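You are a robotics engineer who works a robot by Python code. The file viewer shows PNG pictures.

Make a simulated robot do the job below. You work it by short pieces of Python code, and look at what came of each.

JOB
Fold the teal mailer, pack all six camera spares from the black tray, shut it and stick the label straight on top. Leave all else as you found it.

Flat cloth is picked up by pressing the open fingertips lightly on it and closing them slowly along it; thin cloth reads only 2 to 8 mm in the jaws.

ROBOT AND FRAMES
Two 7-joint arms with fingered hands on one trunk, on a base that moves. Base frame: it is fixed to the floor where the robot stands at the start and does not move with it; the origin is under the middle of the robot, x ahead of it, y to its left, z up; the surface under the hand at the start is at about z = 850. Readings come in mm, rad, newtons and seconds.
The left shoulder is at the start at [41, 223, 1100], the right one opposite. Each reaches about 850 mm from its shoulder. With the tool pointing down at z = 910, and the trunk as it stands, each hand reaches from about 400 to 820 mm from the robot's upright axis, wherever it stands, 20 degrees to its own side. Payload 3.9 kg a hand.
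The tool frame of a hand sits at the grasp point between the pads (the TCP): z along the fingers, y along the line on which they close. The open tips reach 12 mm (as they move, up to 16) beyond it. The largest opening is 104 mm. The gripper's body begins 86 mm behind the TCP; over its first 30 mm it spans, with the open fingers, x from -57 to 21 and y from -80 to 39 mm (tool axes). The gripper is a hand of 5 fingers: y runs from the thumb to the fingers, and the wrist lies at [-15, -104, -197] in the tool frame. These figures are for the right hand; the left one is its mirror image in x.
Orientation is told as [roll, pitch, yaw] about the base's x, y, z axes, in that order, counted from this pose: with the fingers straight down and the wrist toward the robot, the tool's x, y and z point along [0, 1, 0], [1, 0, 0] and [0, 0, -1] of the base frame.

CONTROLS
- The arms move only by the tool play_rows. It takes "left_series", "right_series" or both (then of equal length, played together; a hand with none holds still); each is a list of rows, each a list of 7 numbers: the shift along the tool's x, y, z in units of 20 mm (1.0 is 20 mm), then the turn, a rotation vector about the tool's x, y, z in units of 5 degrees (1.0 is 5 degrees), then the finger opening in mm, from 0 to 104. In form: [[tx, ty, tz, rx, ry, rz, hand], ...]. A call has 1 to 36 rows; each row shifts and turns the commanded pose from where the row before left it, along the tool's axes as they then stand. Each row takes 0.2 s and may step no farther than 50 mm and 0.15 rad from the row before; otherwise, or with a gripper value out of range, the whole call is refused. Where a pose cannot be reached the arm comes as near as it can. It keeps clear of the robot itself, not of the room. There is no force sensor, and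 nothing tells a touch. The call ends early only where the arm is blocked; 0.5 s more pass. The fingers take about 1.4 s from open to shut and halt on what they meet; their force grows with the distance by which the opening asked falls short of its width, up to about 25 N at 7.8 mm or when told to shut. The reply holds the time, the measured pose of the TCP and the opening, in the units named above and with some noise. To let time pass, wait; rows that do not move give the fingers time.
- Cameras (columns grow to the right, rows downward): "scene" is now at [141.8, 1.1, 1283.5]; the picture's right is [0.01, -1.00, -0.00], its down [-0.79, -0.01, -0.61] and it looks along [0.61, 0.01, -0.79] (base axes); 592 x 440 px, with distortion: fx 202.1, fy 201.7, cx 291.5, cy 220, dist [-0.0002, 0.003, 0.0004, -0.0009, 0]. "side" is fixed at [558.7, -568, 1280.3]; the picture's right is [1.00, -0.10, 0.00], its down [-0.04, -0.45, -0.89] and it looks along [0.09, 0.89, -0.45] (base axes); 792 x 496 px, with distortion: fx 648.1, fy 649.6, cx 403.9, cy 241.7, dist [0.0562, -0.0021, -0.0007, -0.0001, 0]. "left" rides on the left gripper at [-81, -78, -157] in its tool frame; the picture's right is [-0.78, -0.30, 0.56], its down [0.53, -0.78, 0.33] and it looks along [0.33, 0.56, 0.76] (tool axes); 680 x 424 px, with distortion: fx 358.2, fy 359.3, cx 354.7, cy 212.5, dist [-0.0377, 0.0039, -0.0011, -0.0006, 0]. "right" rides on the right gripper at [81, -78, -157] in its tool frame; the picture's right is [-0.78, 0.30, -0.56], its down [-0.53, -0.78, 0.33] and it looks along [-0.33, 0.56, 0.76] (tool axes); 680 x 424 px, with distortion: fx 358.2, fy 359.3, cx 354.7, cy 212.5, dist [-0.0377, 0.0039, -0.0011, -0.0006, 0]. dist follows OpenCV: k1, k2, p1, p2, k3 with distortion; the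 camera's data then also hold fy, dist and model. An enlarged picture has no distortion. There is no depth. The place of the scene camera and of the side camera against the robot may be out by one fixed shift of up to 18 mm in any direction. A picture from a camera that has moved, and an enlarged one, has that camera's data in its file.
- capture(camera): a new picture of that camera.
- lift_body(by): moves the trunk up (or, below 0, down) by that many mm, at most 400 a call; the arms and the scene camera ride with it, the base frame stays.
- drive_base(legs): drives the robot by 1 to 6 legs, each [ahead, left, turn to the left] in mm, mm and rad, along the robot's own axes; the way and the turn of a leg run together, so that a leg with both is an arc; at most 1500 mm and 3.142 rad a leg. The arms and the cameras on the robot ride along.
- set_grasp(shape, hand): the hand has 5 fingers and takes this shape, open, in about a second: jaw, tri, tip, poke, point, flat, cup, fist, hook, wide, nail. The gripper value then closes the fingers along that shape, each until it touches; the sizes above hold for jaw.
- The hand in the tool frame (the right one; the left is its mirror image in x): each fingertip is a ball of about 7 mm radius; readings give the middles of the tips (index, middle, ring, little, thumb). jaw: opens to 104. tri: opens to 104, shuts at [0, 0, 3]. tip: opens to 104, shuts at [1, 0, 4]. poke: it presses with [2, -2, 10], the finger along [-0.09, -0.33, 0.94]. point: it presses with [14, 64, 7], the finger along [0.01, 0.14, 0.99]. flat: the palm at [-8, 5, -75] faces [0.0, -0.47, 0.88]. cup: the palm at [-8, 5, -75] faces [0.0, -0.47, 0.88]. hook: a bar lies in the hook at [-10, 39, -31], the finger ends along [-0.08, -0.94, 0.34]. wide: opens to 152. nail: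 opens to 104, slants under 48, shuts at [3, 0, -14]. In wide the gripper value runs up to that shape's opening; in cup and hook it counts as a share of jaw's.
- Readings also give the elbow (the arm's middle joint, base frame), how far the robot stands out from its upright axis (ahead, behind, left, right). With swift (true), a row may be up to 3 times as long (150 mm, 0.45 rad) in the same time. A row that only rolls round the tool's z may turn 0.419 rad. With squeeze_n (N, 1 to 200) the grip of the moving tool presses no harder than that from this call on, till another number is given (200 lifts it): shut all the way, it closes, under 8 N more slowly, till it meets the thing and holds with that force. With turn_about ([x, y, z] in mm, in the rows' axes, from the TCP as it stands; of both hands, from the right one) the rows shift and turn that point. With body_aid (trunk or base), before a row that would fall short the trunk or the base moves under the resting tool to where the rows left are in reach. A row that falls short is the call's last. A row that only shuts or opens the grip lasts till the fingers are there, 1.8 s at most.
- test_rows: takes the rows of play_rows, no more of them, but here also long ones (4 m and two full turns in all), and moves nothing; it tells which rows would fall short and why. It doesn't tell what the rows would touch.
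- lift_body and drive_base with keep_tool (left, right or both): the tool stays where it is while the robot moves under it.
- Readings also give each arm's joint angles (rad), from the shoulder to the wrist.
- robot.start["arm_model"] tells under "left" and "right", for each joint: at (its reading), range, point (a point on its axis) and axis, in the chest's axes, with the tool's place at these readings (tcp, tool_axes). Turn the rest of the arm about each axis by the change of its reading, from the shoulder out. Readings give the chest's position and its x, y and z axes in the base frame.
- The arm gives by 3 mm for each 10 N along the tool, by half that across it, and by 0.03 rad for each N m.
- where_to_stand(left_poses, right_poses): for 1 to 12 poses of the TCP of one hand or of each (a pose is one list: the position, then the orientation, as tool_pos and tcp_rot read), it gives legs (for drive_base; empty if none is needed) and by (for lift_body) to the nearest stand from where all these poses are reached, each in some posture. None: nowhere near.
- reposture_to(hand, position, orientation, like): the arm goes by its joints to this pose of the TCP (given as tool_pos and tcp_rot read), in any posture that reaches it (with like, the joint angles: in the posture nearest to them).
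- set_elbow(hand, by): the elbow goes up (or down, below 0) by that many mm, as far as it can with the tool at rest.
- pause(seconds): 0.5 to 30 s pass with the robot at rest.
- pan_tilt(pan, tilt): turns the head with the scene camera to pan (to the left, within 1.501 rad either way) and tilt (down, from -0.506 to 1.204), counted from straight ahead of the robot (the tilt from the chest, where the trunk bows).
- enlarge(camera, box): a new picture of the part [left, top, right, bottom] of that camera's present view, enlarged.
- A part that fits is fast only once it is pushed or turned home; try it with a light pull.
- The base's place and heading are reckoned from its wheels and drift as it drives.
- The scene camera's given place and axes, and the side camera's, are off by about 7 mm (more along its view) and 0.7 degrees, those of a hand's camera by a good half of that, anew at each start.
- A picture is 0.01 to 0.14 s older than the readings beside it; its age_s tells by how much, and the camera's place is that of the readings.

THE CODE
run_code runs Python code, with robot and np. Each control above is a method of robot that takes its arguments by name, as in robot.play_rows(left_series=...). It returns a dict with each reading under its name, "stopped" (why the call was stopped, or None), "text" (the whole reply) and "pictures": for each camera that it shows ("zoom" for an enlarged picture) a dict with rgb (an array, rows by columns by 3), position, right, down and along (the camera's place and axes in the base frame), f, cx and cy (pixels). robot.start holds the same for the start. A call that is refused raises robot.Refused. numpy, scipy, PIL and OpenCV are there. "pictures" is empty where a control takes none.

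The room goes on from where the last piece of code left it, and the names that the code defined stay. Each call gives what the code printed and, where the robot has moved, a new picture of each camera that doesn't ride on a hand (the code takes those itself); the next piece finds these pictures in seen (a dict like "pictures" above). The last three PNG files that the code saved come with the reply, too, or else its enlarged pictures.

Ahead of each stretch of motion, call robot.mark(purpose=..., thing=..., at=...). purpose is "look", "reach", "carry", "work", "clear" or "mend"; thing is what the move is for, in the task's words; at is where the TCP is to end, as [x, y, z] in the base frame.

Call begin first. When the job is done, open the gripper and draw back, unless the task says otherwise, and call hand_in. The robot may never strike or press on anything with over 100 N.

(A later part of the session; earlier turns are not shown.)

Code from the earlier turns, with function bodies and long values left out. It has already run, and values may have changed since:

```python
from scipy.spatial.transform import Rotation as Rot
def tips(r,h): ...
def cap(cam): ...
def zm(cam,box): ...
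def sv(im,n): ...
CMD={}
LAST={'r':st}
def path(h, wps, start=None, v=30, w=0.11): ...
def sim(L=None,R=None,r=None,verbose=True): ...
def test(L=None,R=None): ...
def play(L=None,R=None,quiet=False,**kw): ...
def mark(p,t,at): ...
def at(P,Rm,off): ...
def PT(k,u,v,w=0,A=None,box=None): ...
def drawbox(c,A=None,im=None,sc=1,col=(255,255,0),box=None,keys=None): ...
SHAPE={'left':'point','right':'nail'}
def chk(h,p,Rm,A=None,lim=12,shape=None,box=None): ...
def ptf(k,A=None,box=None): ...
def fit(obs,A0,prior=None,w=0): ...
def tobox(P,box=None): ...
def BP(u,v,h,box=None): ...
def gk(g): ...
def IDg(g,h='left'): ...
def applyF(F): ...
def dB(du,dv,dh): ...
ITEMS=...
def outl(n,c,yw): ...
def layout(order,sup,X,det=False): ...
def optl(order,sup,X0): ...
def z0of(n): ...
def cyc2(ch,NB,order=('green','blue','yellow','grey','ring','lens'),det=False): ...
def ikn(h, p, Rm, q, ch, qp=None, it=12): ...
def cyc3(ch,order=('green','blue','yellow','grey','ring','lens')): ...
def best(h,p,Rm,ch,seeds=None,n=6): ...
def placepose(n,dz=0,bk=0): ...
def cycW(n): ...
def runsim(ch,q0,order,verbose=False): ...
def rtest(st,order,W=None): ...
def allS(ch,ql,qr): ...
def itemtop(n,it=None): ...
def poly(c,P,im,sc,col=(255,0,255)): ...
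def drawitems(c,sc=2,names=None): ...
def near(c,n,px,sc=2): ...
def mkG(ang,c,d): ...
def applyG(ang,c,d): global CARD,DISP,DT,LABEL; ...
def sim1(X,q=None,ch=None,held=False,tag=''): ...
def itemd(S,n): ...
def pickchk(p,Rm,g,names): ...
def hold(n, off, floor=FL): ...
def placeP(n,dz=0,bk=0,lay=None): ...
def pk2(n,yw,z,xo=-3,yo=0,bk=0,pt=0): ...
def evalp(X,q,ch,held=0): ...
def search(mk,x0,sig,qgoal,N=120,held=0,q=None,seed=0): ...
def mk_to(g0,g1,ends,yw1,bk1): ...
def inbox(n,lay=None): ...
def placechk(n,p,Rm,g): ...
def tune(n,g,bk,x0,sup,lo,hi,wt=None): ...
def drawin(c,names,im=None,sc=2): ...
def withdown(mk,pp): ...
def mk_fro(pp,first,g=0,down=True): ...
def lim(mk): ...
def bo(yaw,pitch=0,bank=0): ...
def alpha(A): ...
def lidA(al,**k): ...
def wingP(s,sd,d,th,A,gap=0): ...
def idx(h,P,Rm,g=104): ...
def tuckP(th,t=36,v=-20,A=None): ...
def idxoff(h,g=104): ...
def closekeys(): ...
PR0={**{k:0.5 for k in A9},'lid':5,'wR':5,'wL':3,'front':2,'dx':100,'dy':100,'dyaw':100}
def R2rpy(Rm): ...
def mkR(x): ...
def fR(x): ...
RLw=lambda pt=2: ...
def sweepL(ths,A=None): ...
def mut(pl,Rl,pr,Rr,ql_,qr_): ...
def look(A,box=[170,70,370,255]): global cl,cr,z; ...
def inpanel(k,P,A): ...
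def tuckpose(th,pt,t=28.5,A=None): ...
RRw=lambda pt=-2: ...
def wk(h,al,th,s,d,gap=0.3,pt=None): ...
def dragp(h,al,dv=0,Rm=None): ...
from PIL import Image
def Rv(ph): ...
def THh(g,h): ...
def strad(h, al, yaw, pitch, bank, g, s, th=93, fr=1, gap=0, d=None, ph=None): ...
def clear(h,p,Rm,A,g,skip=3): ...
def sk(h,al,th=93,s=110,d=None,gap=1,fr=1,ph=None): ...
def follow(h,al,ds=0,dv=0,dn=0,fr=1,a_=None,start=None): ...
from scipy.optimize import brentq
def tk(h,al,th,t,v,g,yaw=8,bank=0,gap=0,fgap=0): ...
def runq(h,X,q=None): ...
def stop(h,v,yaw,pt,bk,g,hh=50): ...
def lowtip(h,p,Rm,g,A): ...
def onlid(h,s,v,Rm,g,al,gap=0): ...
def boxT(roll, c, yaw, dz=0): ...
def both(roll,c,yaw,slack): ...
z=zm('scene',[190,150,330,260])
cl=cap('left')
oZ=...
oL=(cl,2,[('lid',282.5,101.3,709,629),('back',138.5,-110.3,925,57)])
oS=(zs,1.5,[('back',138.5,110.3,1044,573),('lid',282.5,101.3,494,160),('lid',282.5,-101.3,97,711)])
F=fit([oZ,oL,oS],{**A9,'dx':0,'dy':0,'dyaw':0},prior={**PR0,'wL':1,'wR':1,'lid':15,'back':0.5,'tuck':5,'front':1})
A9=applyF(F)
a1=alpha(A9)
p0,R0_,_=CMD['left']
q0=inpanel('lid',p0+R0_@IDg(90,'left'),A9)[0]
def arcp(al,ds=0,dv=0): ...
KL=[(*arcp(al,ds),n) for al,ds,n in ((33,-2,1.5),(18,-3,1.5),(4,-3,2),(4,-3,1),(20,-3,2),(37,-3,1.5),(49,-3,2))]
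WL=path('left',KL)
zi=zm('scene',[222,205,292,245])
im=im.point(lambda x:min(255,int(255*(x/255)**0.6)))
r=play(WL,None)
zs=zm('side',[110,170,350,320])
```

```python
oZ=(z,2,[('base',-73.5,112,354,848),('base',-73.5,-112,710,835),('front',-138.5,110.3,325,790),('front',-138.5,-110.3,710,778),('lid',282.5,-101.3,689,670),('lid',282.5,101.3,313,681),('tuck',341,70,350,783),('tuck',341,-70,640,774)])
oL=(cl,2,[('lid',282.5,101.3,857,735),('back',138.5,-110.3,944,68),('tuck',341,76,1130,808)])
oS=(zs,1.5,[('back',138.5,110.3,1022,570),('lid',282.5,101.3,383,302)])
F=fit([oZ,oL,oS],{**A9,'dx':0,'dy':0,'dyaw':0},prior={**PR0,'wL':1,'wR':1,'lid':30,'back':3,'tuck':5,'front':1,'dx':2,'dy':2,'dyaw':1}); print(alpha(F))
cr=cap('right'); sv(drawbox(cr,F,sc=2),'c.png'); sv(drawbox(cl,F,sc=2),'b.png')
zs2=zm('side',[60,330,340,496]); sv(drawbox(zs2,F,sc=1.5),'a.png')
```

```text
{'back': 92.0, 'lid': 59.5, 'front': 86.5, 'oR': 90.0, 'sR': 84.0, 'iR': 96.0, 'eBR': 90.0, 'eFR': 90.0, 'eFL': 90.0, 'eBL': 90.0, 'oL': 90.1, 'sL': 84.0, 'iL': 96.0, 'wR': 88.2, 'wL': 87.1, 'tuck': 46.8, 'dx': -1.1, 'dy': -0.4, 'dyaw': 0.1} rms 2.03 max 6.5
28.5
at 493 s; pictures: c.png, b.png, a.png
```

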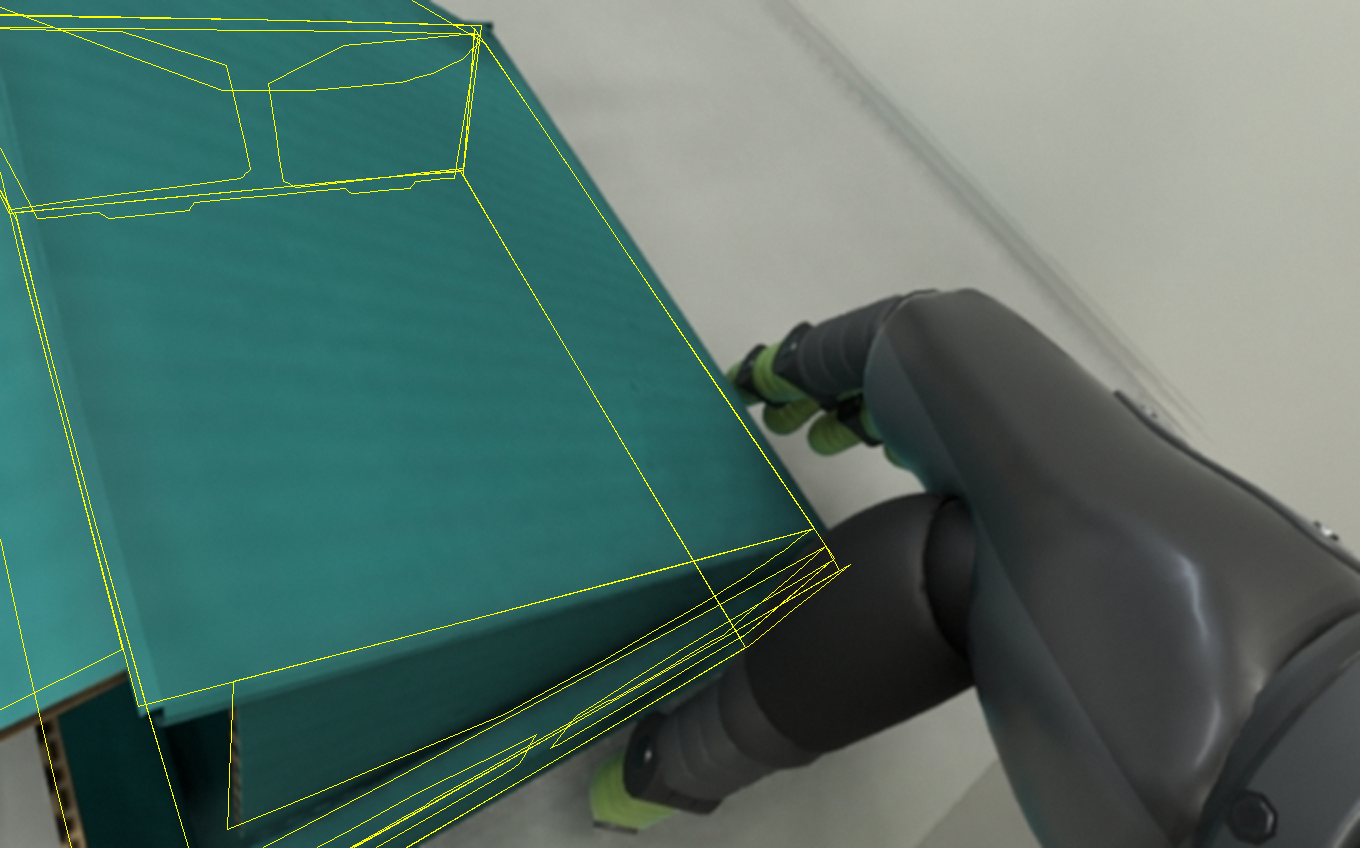

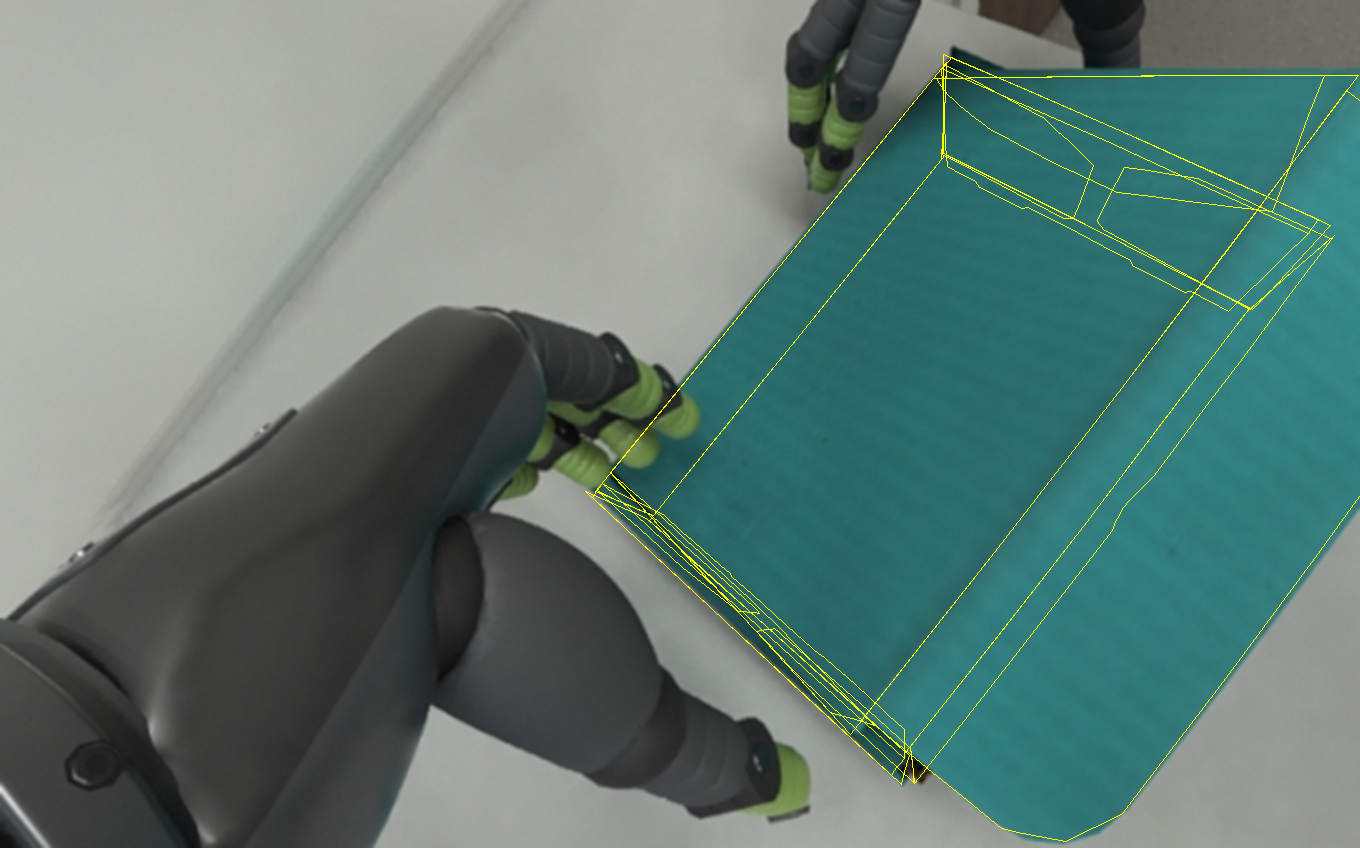

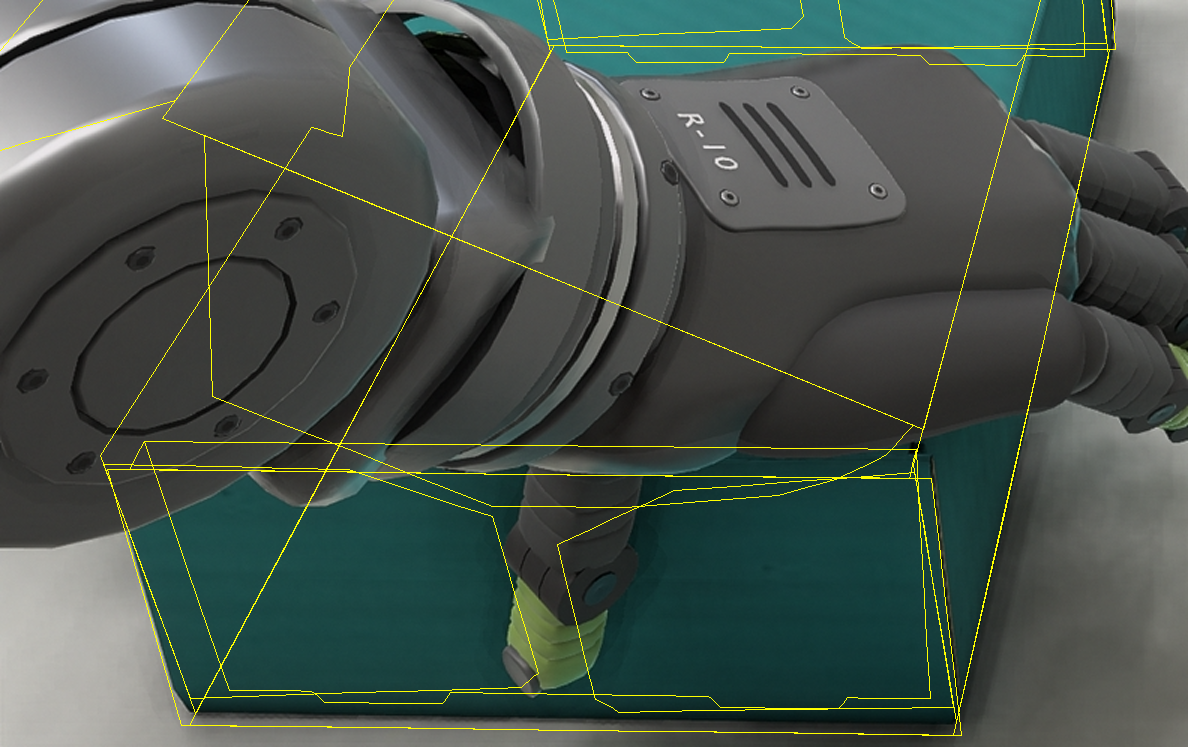

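```python
A9=applyF(F); a1=alpha(A9); r=LAST['r']
def tk(h,al,th,t,v,g,yaw=8,bank=0,gap=0,fgap=0,back=None):
    sg=1 if h=='right' else -1; bk=back or A9['back']
    A={**A9,'back':bk,'lid':180-bk-al,'tuck':th}; Pt=PT('tuck',282.5+t,v,-9.35-gap,A)
    def f(pt):
        Rm=Rv(pt)@bo(sg*yaw,0,sg*bank); return lowtip(h,at(Pt,Rm,THh(g,h)),Rm,g,A)+8.35+fgap
    pt=brentq(f,-65,35); Rm=Rv(pt)@bo(sg*yaw,0,sg*bank); p=at(Pt,Rm,THh(g,h)); return p,Rm,A,pt
VP=-38
pT,RT,_,ptT=tk('left',a1,47,34,VP,46,8,gap=6,fgap=6); print(ptT,tobox(pT))
p0,R0_,_=CMD['left']; Rh=lambda f:Rot.from_rotvec(f*Rot.from_matrix(RT@R0_.T).as_rotvec()).as_matrix()@R0_
KL=[(p0+dB(-14,0,34),Rh(.2),80,2),(BP(-45,55,176),Rh(.55),62,2.5),(BP(-56,-15,168),Rh(.9),50,2.5),(pT,RT,46,3)]
W1=path('left',KL)
for i,w in enumerate(W1): print(i,tobox(w[0])[0].round(),round(w[2]),chk('left',w[0],w[1],A9,14,gk(w[2])))
pS=CMD['right'][0]+dB(-8.5,-2,3); WR=path('right',[(pS,None,104,4)]); print(chk('right',pS,CMD['right'][1],A9,9,'j104'))
ks=[(a1,52,92),(29,66,91.5),(29.3,82,91),(29.5,97,90.5),(29.5,107,90.5)]
K2=[]
for al,th,bk in ks:
    p,Rm,A,pt=tk('left',al,th,33,VP,46,8,fgap=4,back=bk); K2.append((p,Rm,46,1.8)); print(al,th,round(pt),chk('left',p,Rm,A,7,'j46'))
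W2=path('left',K2,start=W1[-1]); q=sim(W1+W2,WR); print(q)
K3=[(*tk('left',al,107,33,VP,46,8,fgap=0,back=90.5)[:2],46,2) for al in (25,19)]; W3=path('left',K3,start=W2[-1]); print(sim(W1+W2+W3,WR)); test(W1+W2+W3,WR)
```

```text
-1.3576934846620814 [[-61.982 -42.29  140.897]]
0 [ -5. 102. 147.] 86 []
1 [-14. 101. 164.] 80 []
2 [-27.  90. 171.] 73 []
3 [-40.  67. 175.] 65 []
4 [-48.  42. 176.] 59 []
5 [-53.   9. 172.] 54 []
6 [-56. -15. 168.] 50 []
7 [-59. -28. 160.] 48 []
8 [-61. -38. 149.] 47 ['index[18/18]-lid 13', 'thumb[20/20]-tuck 13']
9 [-62. -42. 141.] 46 ['index[18/18]-lid 6', 'mid[20/20]-lid 7', 'ring[18/18]-lid 12', 'thumb[20/20]-tuck 6']
['index[20/20]-back 3', 'index[18/20]-lid 3', 'thumb[20/20]-oR 8']
28.5 52 -6 ['index[18/18]-lid 4', 'mid[20/20]-lid 5', 'thumb[20/20]-tuck 0']
29 66 -13 ['index[18/18]-lid 4', 'mid[20/20]-lid 5', 'thumb[20/20]-tuck 0']
29.3 82 -19 ['index[18/18]-lid 4', 'mid[20/20]-lid 6', 'thumb[20/20]-tuck 0']
29.5 97 -23 ['index[18/18]-lid 4', 'mid[20/20]-lid 6', 'thumb[20/20]-tuck 0']
29.5 107 -23 ['index[18/18]-lid 4', 'mid[20/20]-lid 6', 'thumb[20/20]-tuck 0']
sim rows 19 card,wall,table,jointmargin,err {'left': [99.0, 328.0, 181.0, 0.31, 0.0], 'right': [471.0, 288.0, 91.0, 0.79, 0.0]} mutual 43
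{'left': array([ 1.843,  0.497, -2.039,  2.188,  0.462, -1.407,  1.882]), 'right': array([ 1.397,  0.411, -1.549,  1.292,  1.613, -0.67 ,  0.086])}
sim rows 23 card,wall,table,jointmargin,err {'left': [99.0, 328.0, 150.0, 0.31, 0.1], 'right': [471.0, 288.0, 91.0, 0.79, 0.0]} mutual 43
{'left': array([ 1.766,  0.463, -2.105,  2.206,  0.286, -1.497,  1.967]), 'right': array([ 1.397,  0.411, -1.549,  1.292,  1.613, -0.67 ,  0.086])}
every row is in reach
left fingertips at the last pose, as now bent (base frame): [[426.0, -119.0, 966.0], [430.0, -103.0, 967.0], [433.0, -86.0, 971.0], [428.0, -70.0, 987.0], [337.0, -88.0, 918.0]]
right fingertips at the last pose, as now bent (base frame): [[511.0, -124.0, 904.0], [521.0, -136.0, 899.0], [531.0, -150.0, 898.0], [539.0, -169.0, 912.0], [417.0, -194.0, 889.0]]
at 493 s; pictures: scene, side
```

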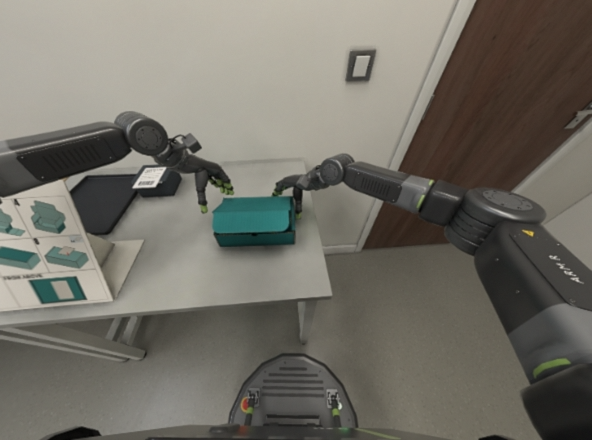

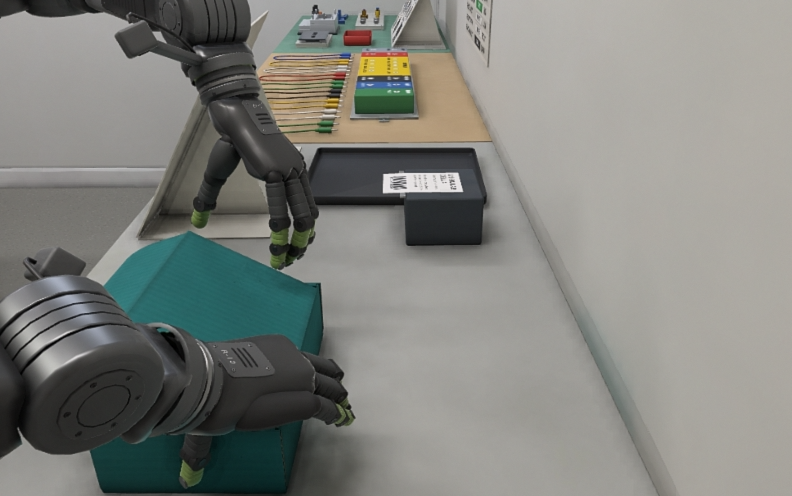

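```python
GT=58
pT,RT,_,ptT=tk('left',a1,47,34,VP,GT,8,gap=6,fgap=6); print(ptT,tobox(pT))
KL=[(p0+dB(-12,0,34),Rh(.2),82,2),(BP(-40,55,176),None,70,2.5),(BP(-50,-15,168),None,62,2.5),(pT,RT,GT,3)]
Rh=lambda f:Rot.from_rotvec(f*Rot.from_matrix(RT@R0_.T).as_rotvec()).as_matrix()@R0_
KL=[(k[0],Rh(f),k[2],k[3]) for k,f in zip(KL,(.2,.55,.9,1))]
W1=path('left',KL)
for i,w in enumerate(W1): print(i,tobox(w[0])[0].round(),round(w[2]),chk('left',w[0],w[1],A9,14,gk(w[2])))
RS=Rv(17)@bo(63,-15,0); pS=at(BP(82.8,-48,53),RS,IDg(104,'right')); WR=path('right',[(pS,RS,104,5)]); print([chk('right',w[0],w[1],A9,9,'j104') for w in WR])
K2=[]
for al,th,bk in ks:
    p,Rm,A,pt=tk('left',al,th,33,VP,GT,8,fgap=4,back=bk); K2.append((p,Rm,GT,1.8)); print(al,th,round(pt),chk('left',p,Rm,A,7,gk(GT)))
W2=path('left',K2,start=W1[-1]); q=sim(W1+W2,WR); print(q)
K3=[(*tk('left',al,107,33,VP,GT,8,fgap=0,back=90.5)[:2],GT,2) for al in (25,19)]; W3=path('left',K3,start=W2[-1]); print(sim(W1+W2+W3,WR))
```

```text
3.974631483082902 [[-55.916 -43.118 137.574]]
0 [ -5. 102. 147.] 87 []
1 [-12. 101. 164.] 82 []
2 [-23.  90. 171.] 77 []
3 [-36.  67. 175.] 72 []
4 [-43.  42. 176.] 68 []
5 [-47.   9. 173.] 65 []
6 [-50. -15. 168.] 62 []
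7 [-53. -29. 159.] 60 []
8 [-55. -39. 146.] 59 []
9 [-56. -43. 138.] 58 ['index[18/18]-lid 6', 'mid[20/20]-lid 7', 'ring[18/18]-lid 12', 'thumb[20/20]-tuck 6']
[[], ['index[20/20]-back 9'], ['index[20/20]-back 6', 'index[18/20]-lid 7'], ['index[20/20]-back 4', 'index[18/20]-lid 5'], ['index[20/20]-back 3', 'index[18/20]-lid 4']]
28.5 52 1 ['index[18/18]-lid 4', 'mid[20/20]-lid 5', 'thumb[20/20]-tuck 0']
29 66 -5 ['index[18/18]-lid 4', 'mid[20/20]-lid 5', 'thumb[20/20]-tuck 0']
29.3 82 -9 ['index[18/18]-lid 4', 'mid[20/20]-lid 5', 'thumb[20/20]-tuck 0']
29.5 97 -12 ['index[18/18]-lid 4', 'mid[20/20]-lid 5', 'thumb[20/20]-tuck 0']
29.5 107 -12 ['index[18/18]-lid 4', 'mid[20/20]-lid 5', 'thumb[20/20]-tuck 0']
sim rows 19 card,wall,table,jointmargin,err {'left': [99.0, 327.0, 178.0, 0.42, 0.0], 'right': [478.0, 267.0, 91.0, 0.66, 0.0]} mutual 83
{'left': array([ 1.881,  0.514, -1.992,  2.074,  0.732, -1.246,  1.733]), 'right': array([ 1.347,  0.26 , -1.366,  0.896,  1.943, -0.992, -0.634])}
sim rows 23 card,wall,table,jointmargin,err {'left': [99.0, 327.0, 155.0, 0.38, 0.0], 'right': [478.0, 267.0, 91.0, 0.66, 0.0]} mutual 83
{'left': array([ 1.81 ,  0.491, -2.05 ,  2.132,  0.506, -1.336,  1.865]), 'right': array([ 1.347,  0.26 , -1.366,  0.896,  1.943, -0.992, -0.634])}
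at 493 s; pictures: none, as the robot has not moved
```

```python
W2a=path('left',K2[:3],start=W1[-1])
mark('reach','tuck flap of the lid',W1[-1][0]); r=play(W1,WR); SHAPE['left']=gk(GT)
if not r['stopped']:
    mark('work','fold the tuck flap in',W2a[-1][0]); r=play(W2a,None)
A10={**A9,'back':91,'lid':180-91-29.3,'tuck':82}
print(inpanel('tuck',tips(r,'left'),A10)[4].round(1),inpanel('lid',tips(r,'left'),A10)[:2].round(1),tobox(tips(r,'right'))[0].round(1))
look(A10)
```

```text
t 496.6 stopped None
  left [374.4 -99.4 987.6] err [ 1.1  0.2 -0.8] [-0.1  0.1 -0.3] g 57.7 q [1.96, 0.53, -1.91, 1.97, 1.2, -1.19, 1.47] clr (146, 408, 196)
  right [ 482.1 -170.7  899.5] err [ 0.6 -0.1  1.4] [-0.1 -0.2 -0.8] g 102.1 q [1.35, 0.27, -1.35, 0.93, 1.92, -0.98, -0.6] clr (487, 269, 97)
t 498.3 stopped None
  left [ 383.  -100.1  973.4] err [-1.   0.7 -0.8] [-0.2  0.2 -0.2] g 58.9 q [1.91, 0.53, -1.96, 2.09, 0.83, -1.24, 1.7] clr (136, 417, 185)
  right [ 481.9 -170.6  899.7] err [ 0.4 -0.   1.6] [ 0.  -0.2 -0.8] g 102.1 q [1.35, 0.27, -1.35, 0.93, 1.92, -0.98, -0.6] clr (488, 269, 97)
[318.5 -37.  -10.5] [[240.4 -53.5 -10.6]
 [238.1 -36.9 -12.2]] [ 83.5 -48.4  54.6]
at 498 s; pictures: scene, side, a.png, b.png, c.png
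```

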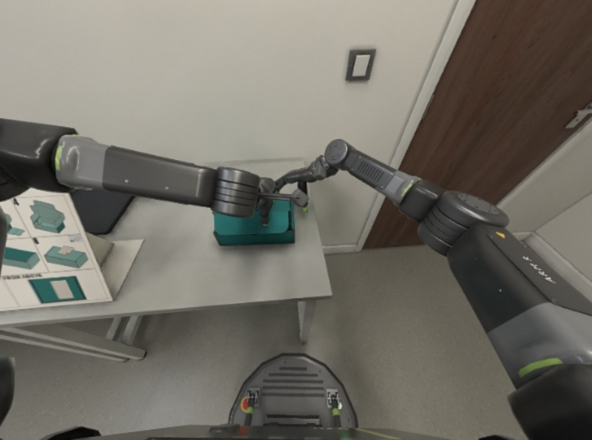

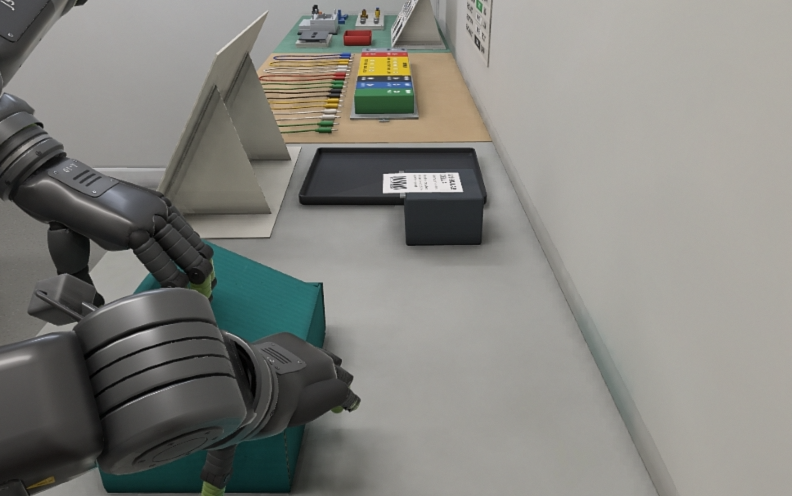

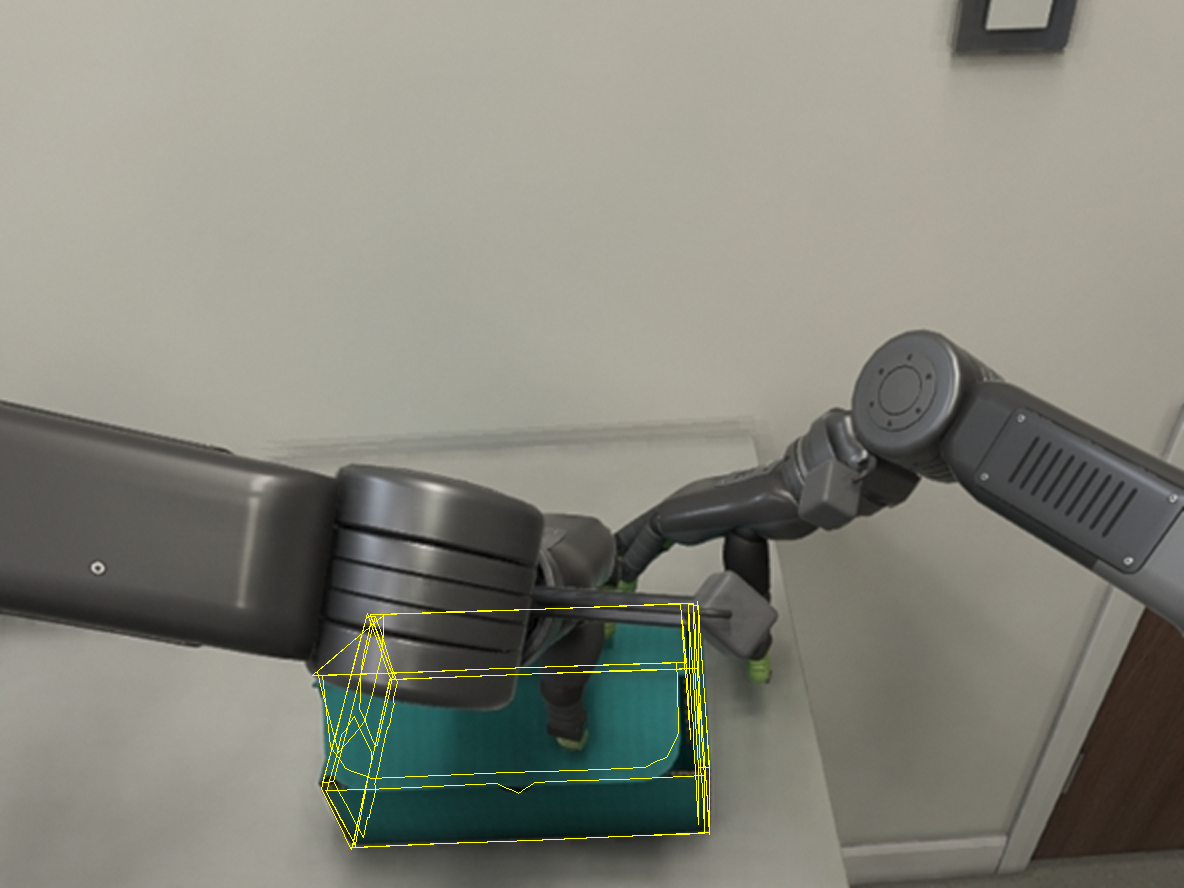

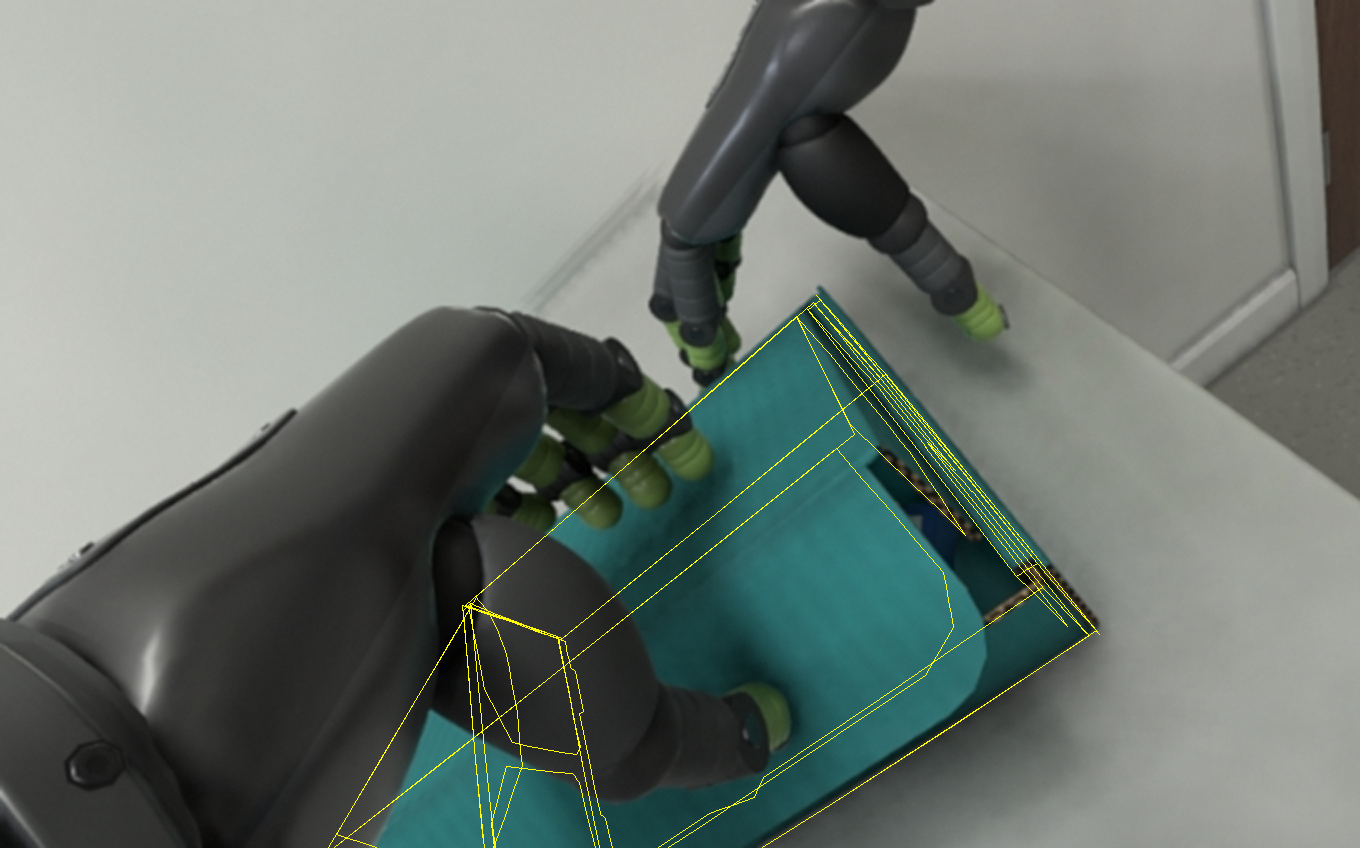

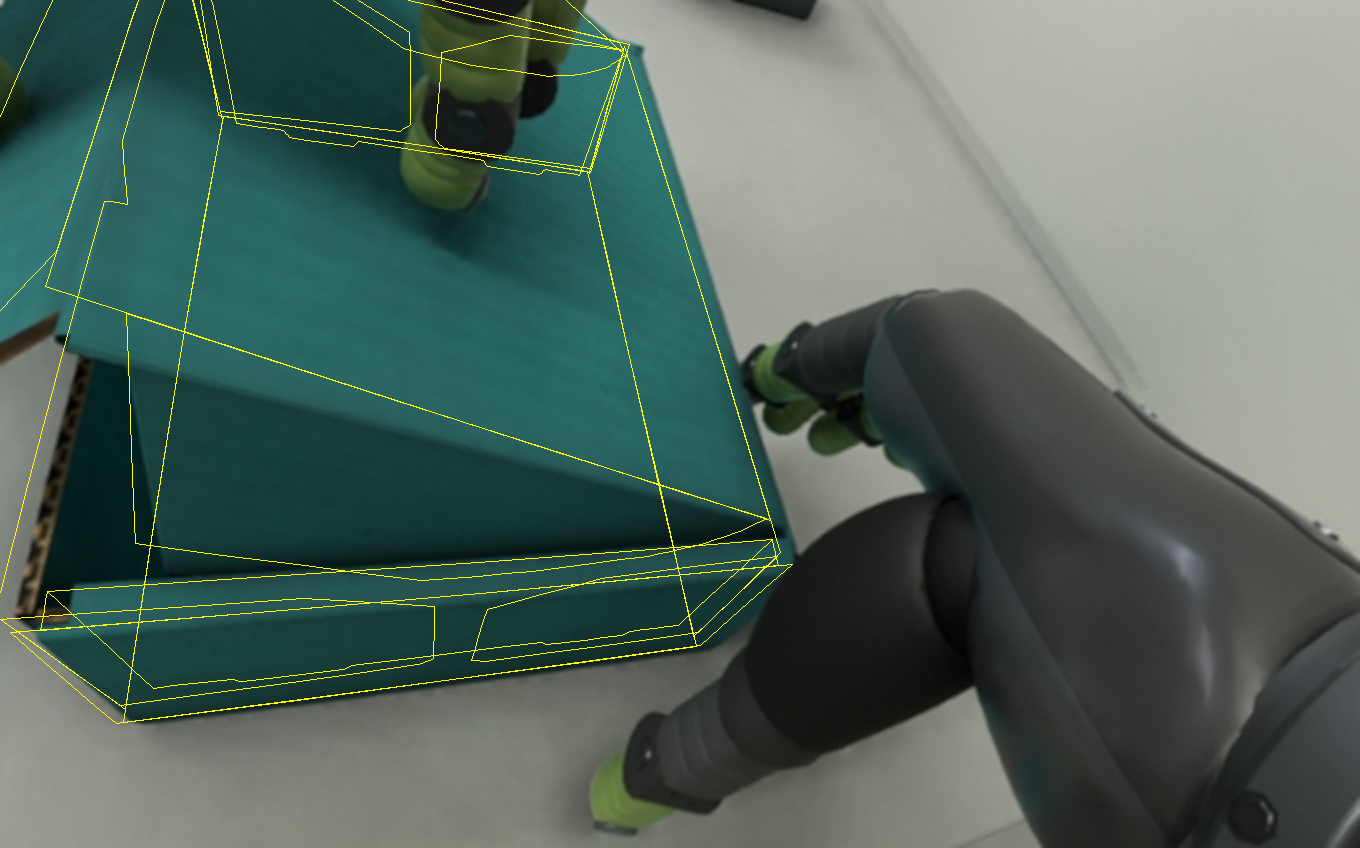

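```python
oL=(cl,2,[('lid',282.5,-101.3,878,446),('tuck',284,-96,867,467),('tuck',341,-76,970,699),('back',138.5,-110.3,811,298),('base',-73.5,-113.3,1095,627),('wR',256,-156.5,978,541)])
oR=(cr,2,[('lid',282.5,-101.3,62,338),('back',138.5,110.3,634,50),('front',-138.5,-110.3,24,613),('base',-73.5,-113.3,127,718),('base',73.5,-113.3,703,645)])
oZ=(z,2,[('base',-73.5,112,353,848),('base',-73.5,-112,709,834),('lid',282.5,101.3,314,685),('tuck',341,-70,640,780)])
for o in ([oL],[oR],[oL,oR,oZ]):
    F=fit(o,{**A10,'dx':0,'dy':0,'dyaw':0},prior={**PR0,'wL':1,'wR':1,'lid':30,'back':4,'tuck':30,'front':2,'dx':3,'dy':3,'dyaw':1.5}); print(alpha(F),inpanel('tuck',tips(r,'left'),F)[4].round(1),inpanel('lid',tips(r,'left'),F)[0].round(1))
Cc=PT('lid',282.5,0,0,F); Wt=PT('front',-138.5,0,0,F); print('crease',inpanel('base',Cc,F).round(1),'wall top',inpanel('base',Wt,F).round(1),'dist',np.linalg.norm(Cc-Wt).round(1),'tip',inpanel('base',PT('tuck',341,0,0,F),F).round(1))
zl=zm('left',[380,200,580,400]); sv(drawbox(zl,F,sc=2),'b.png'); sv(drawbox(cr,F,sc=2),'c.png')
```

```text
{'back': 90.5, 'lid': 63.5, 'front': 86.5, 'oR': 90.0, 'sR': 84.0, 'iR': 96.0, 'eBR': 90.0, 'eFR': 90.0, 'eFL': 90.0, 'eBL': 90.0, 'oL': 90.1, 'sL': 84.0, 'iL': 96.0, 'wR': 88.4, 'wL': 87.1, 'tuck': 71.7, 'dx': -0.3, 'dy': -1.2, 'dyaw': 0.7} rms 1.24 max 3.5
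26.0 [312.2 -34.8  -9. ] [240.6 -52.1 -16. ]
{'back': 89.2, 'lid': 65.5, 'front': 88.3, 'oR': 90.0, 'sR': 84.0, 'iR': 96.0, 'eBR': 90.0, 'eFR': 90.0, 'eFL': 90.0, 'eBL': 90.0, 'oL': 90.1, 'sL': 84.0, 'iL': 96.0, 'wR': 88.2, 'wL': 87.1, 'tuck': 82.0, 'dx': 1.9, 'dy': -0.3, 'dyaw': -0.2} rms 0.53 max 1.1
25.299999999999997 [309.8 -37.2 -17.2] [242.8 -53.5 -16.1]
{'back': 88.8, 'lid': 65.5, 'front': 89.2, 'oR': 90.0, 'sR': 84.0, 'iR': 96.0, 'eBR': 90.0, 'eFR': 90.0, 'eFL': 90.0, 'eBL': 90.0, 'oL': 90.1, 'sL': 84.0, 'iL': 96.0, 'wR': 88.1, 'wL': 87.1, 'tuck': 70.7, 'dx': 0.6, 'dy': -0.9, 'dyaw': 0.1} rms 1.47 max 5.3
25.700000000000003 [313.3 -36.1 -10.6] [242.5 -52.7 -15.6]
crease [[-54.9   0.  127.4]] wall top [[-74.4   0.   65. ]] dist 65.4 tip [[-96.3  -0.   86.1]]
at 498 s; pictures: b.png, c.png
```

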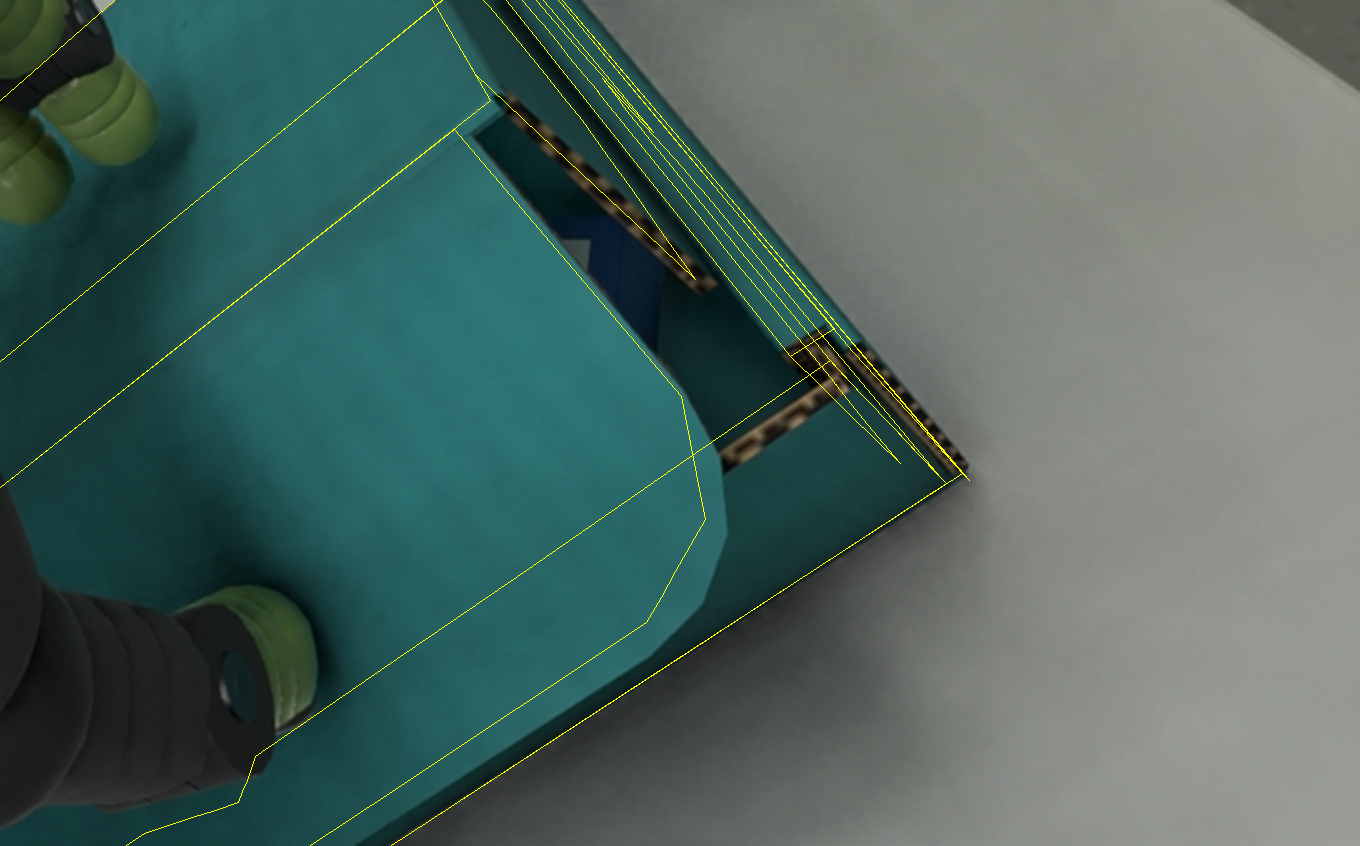

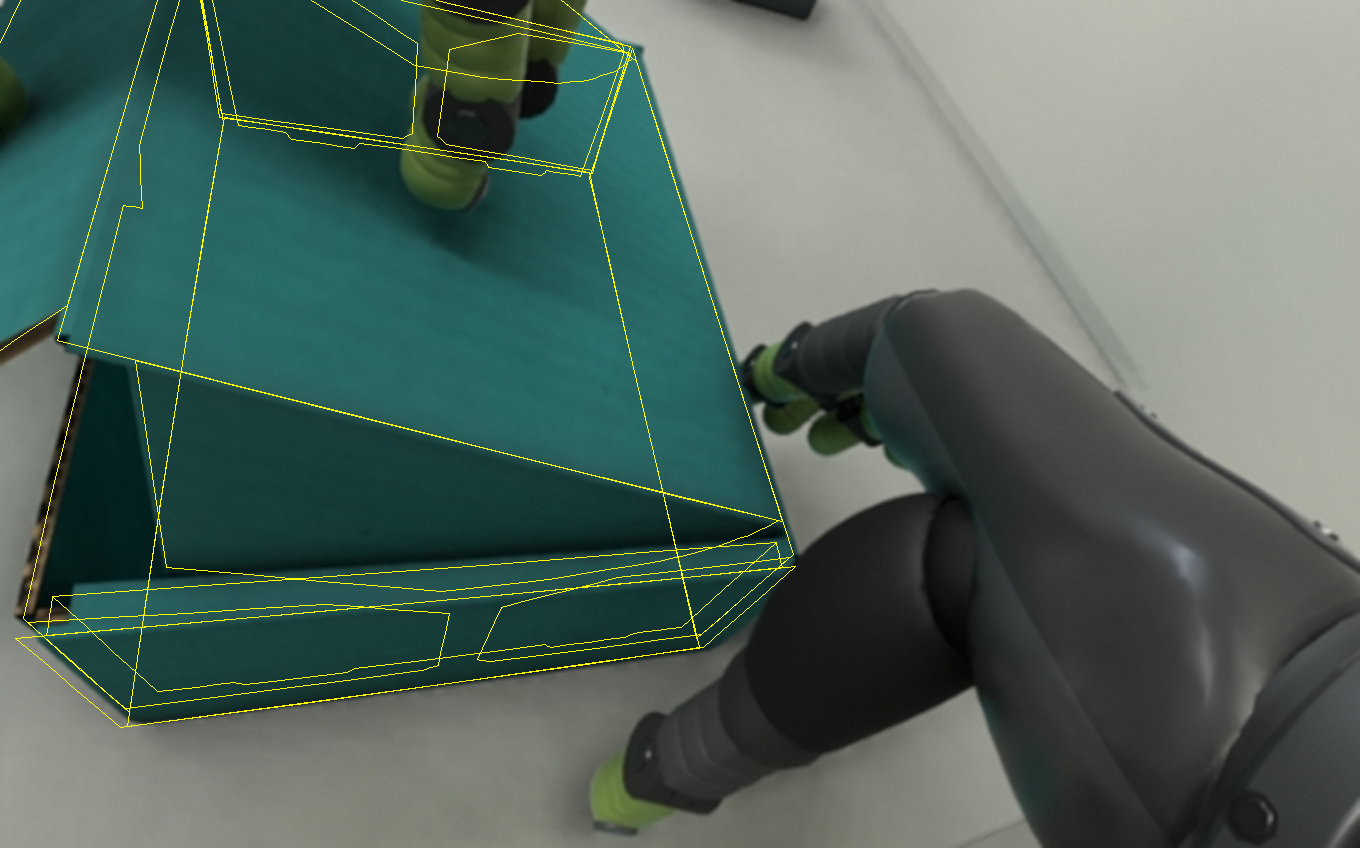

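```python
F.update(front=87.5); A9=applyF(F)
K2=[]
for al,th,t in ((27,80,31),(28.7,91,30.5),(29.7,100,30),(30,107,29.5)):
    p,Rm,A,pt=tk('left',al,th,t,-36.5,GT,8,fgap=6,back=88.6); K2.append((p,Rm,GT,1.6)); print(al,th,round(pt),p.round(1),chk('left',p,Rm,A,7,gk(GT)))
W2=path('left',K2); sim(W2,None)
mark('work','fold the tuck flap in',W2[-1][0]); r=play(W2,None)
A10={**A9,'back':88.6,'lid':180-88.6-30,'tuck':107}
print(inpanel('tuck',tips(r,'left'),A10)[4].round(1),inpanel('lid',tips(r,'left'),A10)[:2].round(1),tobox(tips(r,'right'))[0].round(1))
look(A10)
```

```text
27 80 -11 [ 385.8 -100.4  971.7] ['index[18/18]-lid 6', 'thumb[20/20]-tuck 0']
28.7 91 -11 [ 391.4 -101.   972. ] ['index[18/18]-lid 6', 'thumb[20/20]-tuck 0']
29.7 100 -11 [ 396.3 -101.5  971.5] ['index[18/18]-lid 6', 'thumb[20/20]-tuck 0']
30 107 -10 [ 399.9 -101.9  970.3] ['index[18/18]-lid 6', 'thumb[20/20]-tuck 0']
sim rows 7 card,wall,table,jointmargin,err {'left': [133.0, 400.0, 181.0, 0.41, 0.0], 'right': [488.0, 269.0, 97.0, 0.67, 0.0]} mutual 84
t 500.3 stopped None
  left [ 398.4 -103.4  970.9] err [-1.5 -1.5  0.6] [-0.1  0.4 -0.2] g 59.7 q [1.89, 0.52, -1.98, 2.05, 0.8, -1.21, 1.69] clr (135, 403, 181)
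  right [ 483.  -171.7  898.6] err [ 1.5 -1.1  0.5] [ 0.1 -0.  -1.3] g 101.0 q [1.34, 0.27, -1.35, 0.92, 1.91, -0.98, -0.6] clr (491, 268, 96)
[312.2 -37.5 -11.8] [[229.  -54.2 -13.7]
 [226.8 -37.6 -15.4]] [ 85.9 -49.1  54.4]
at 500 s; pictures: scene, side, a.png, b.png, c.png
```

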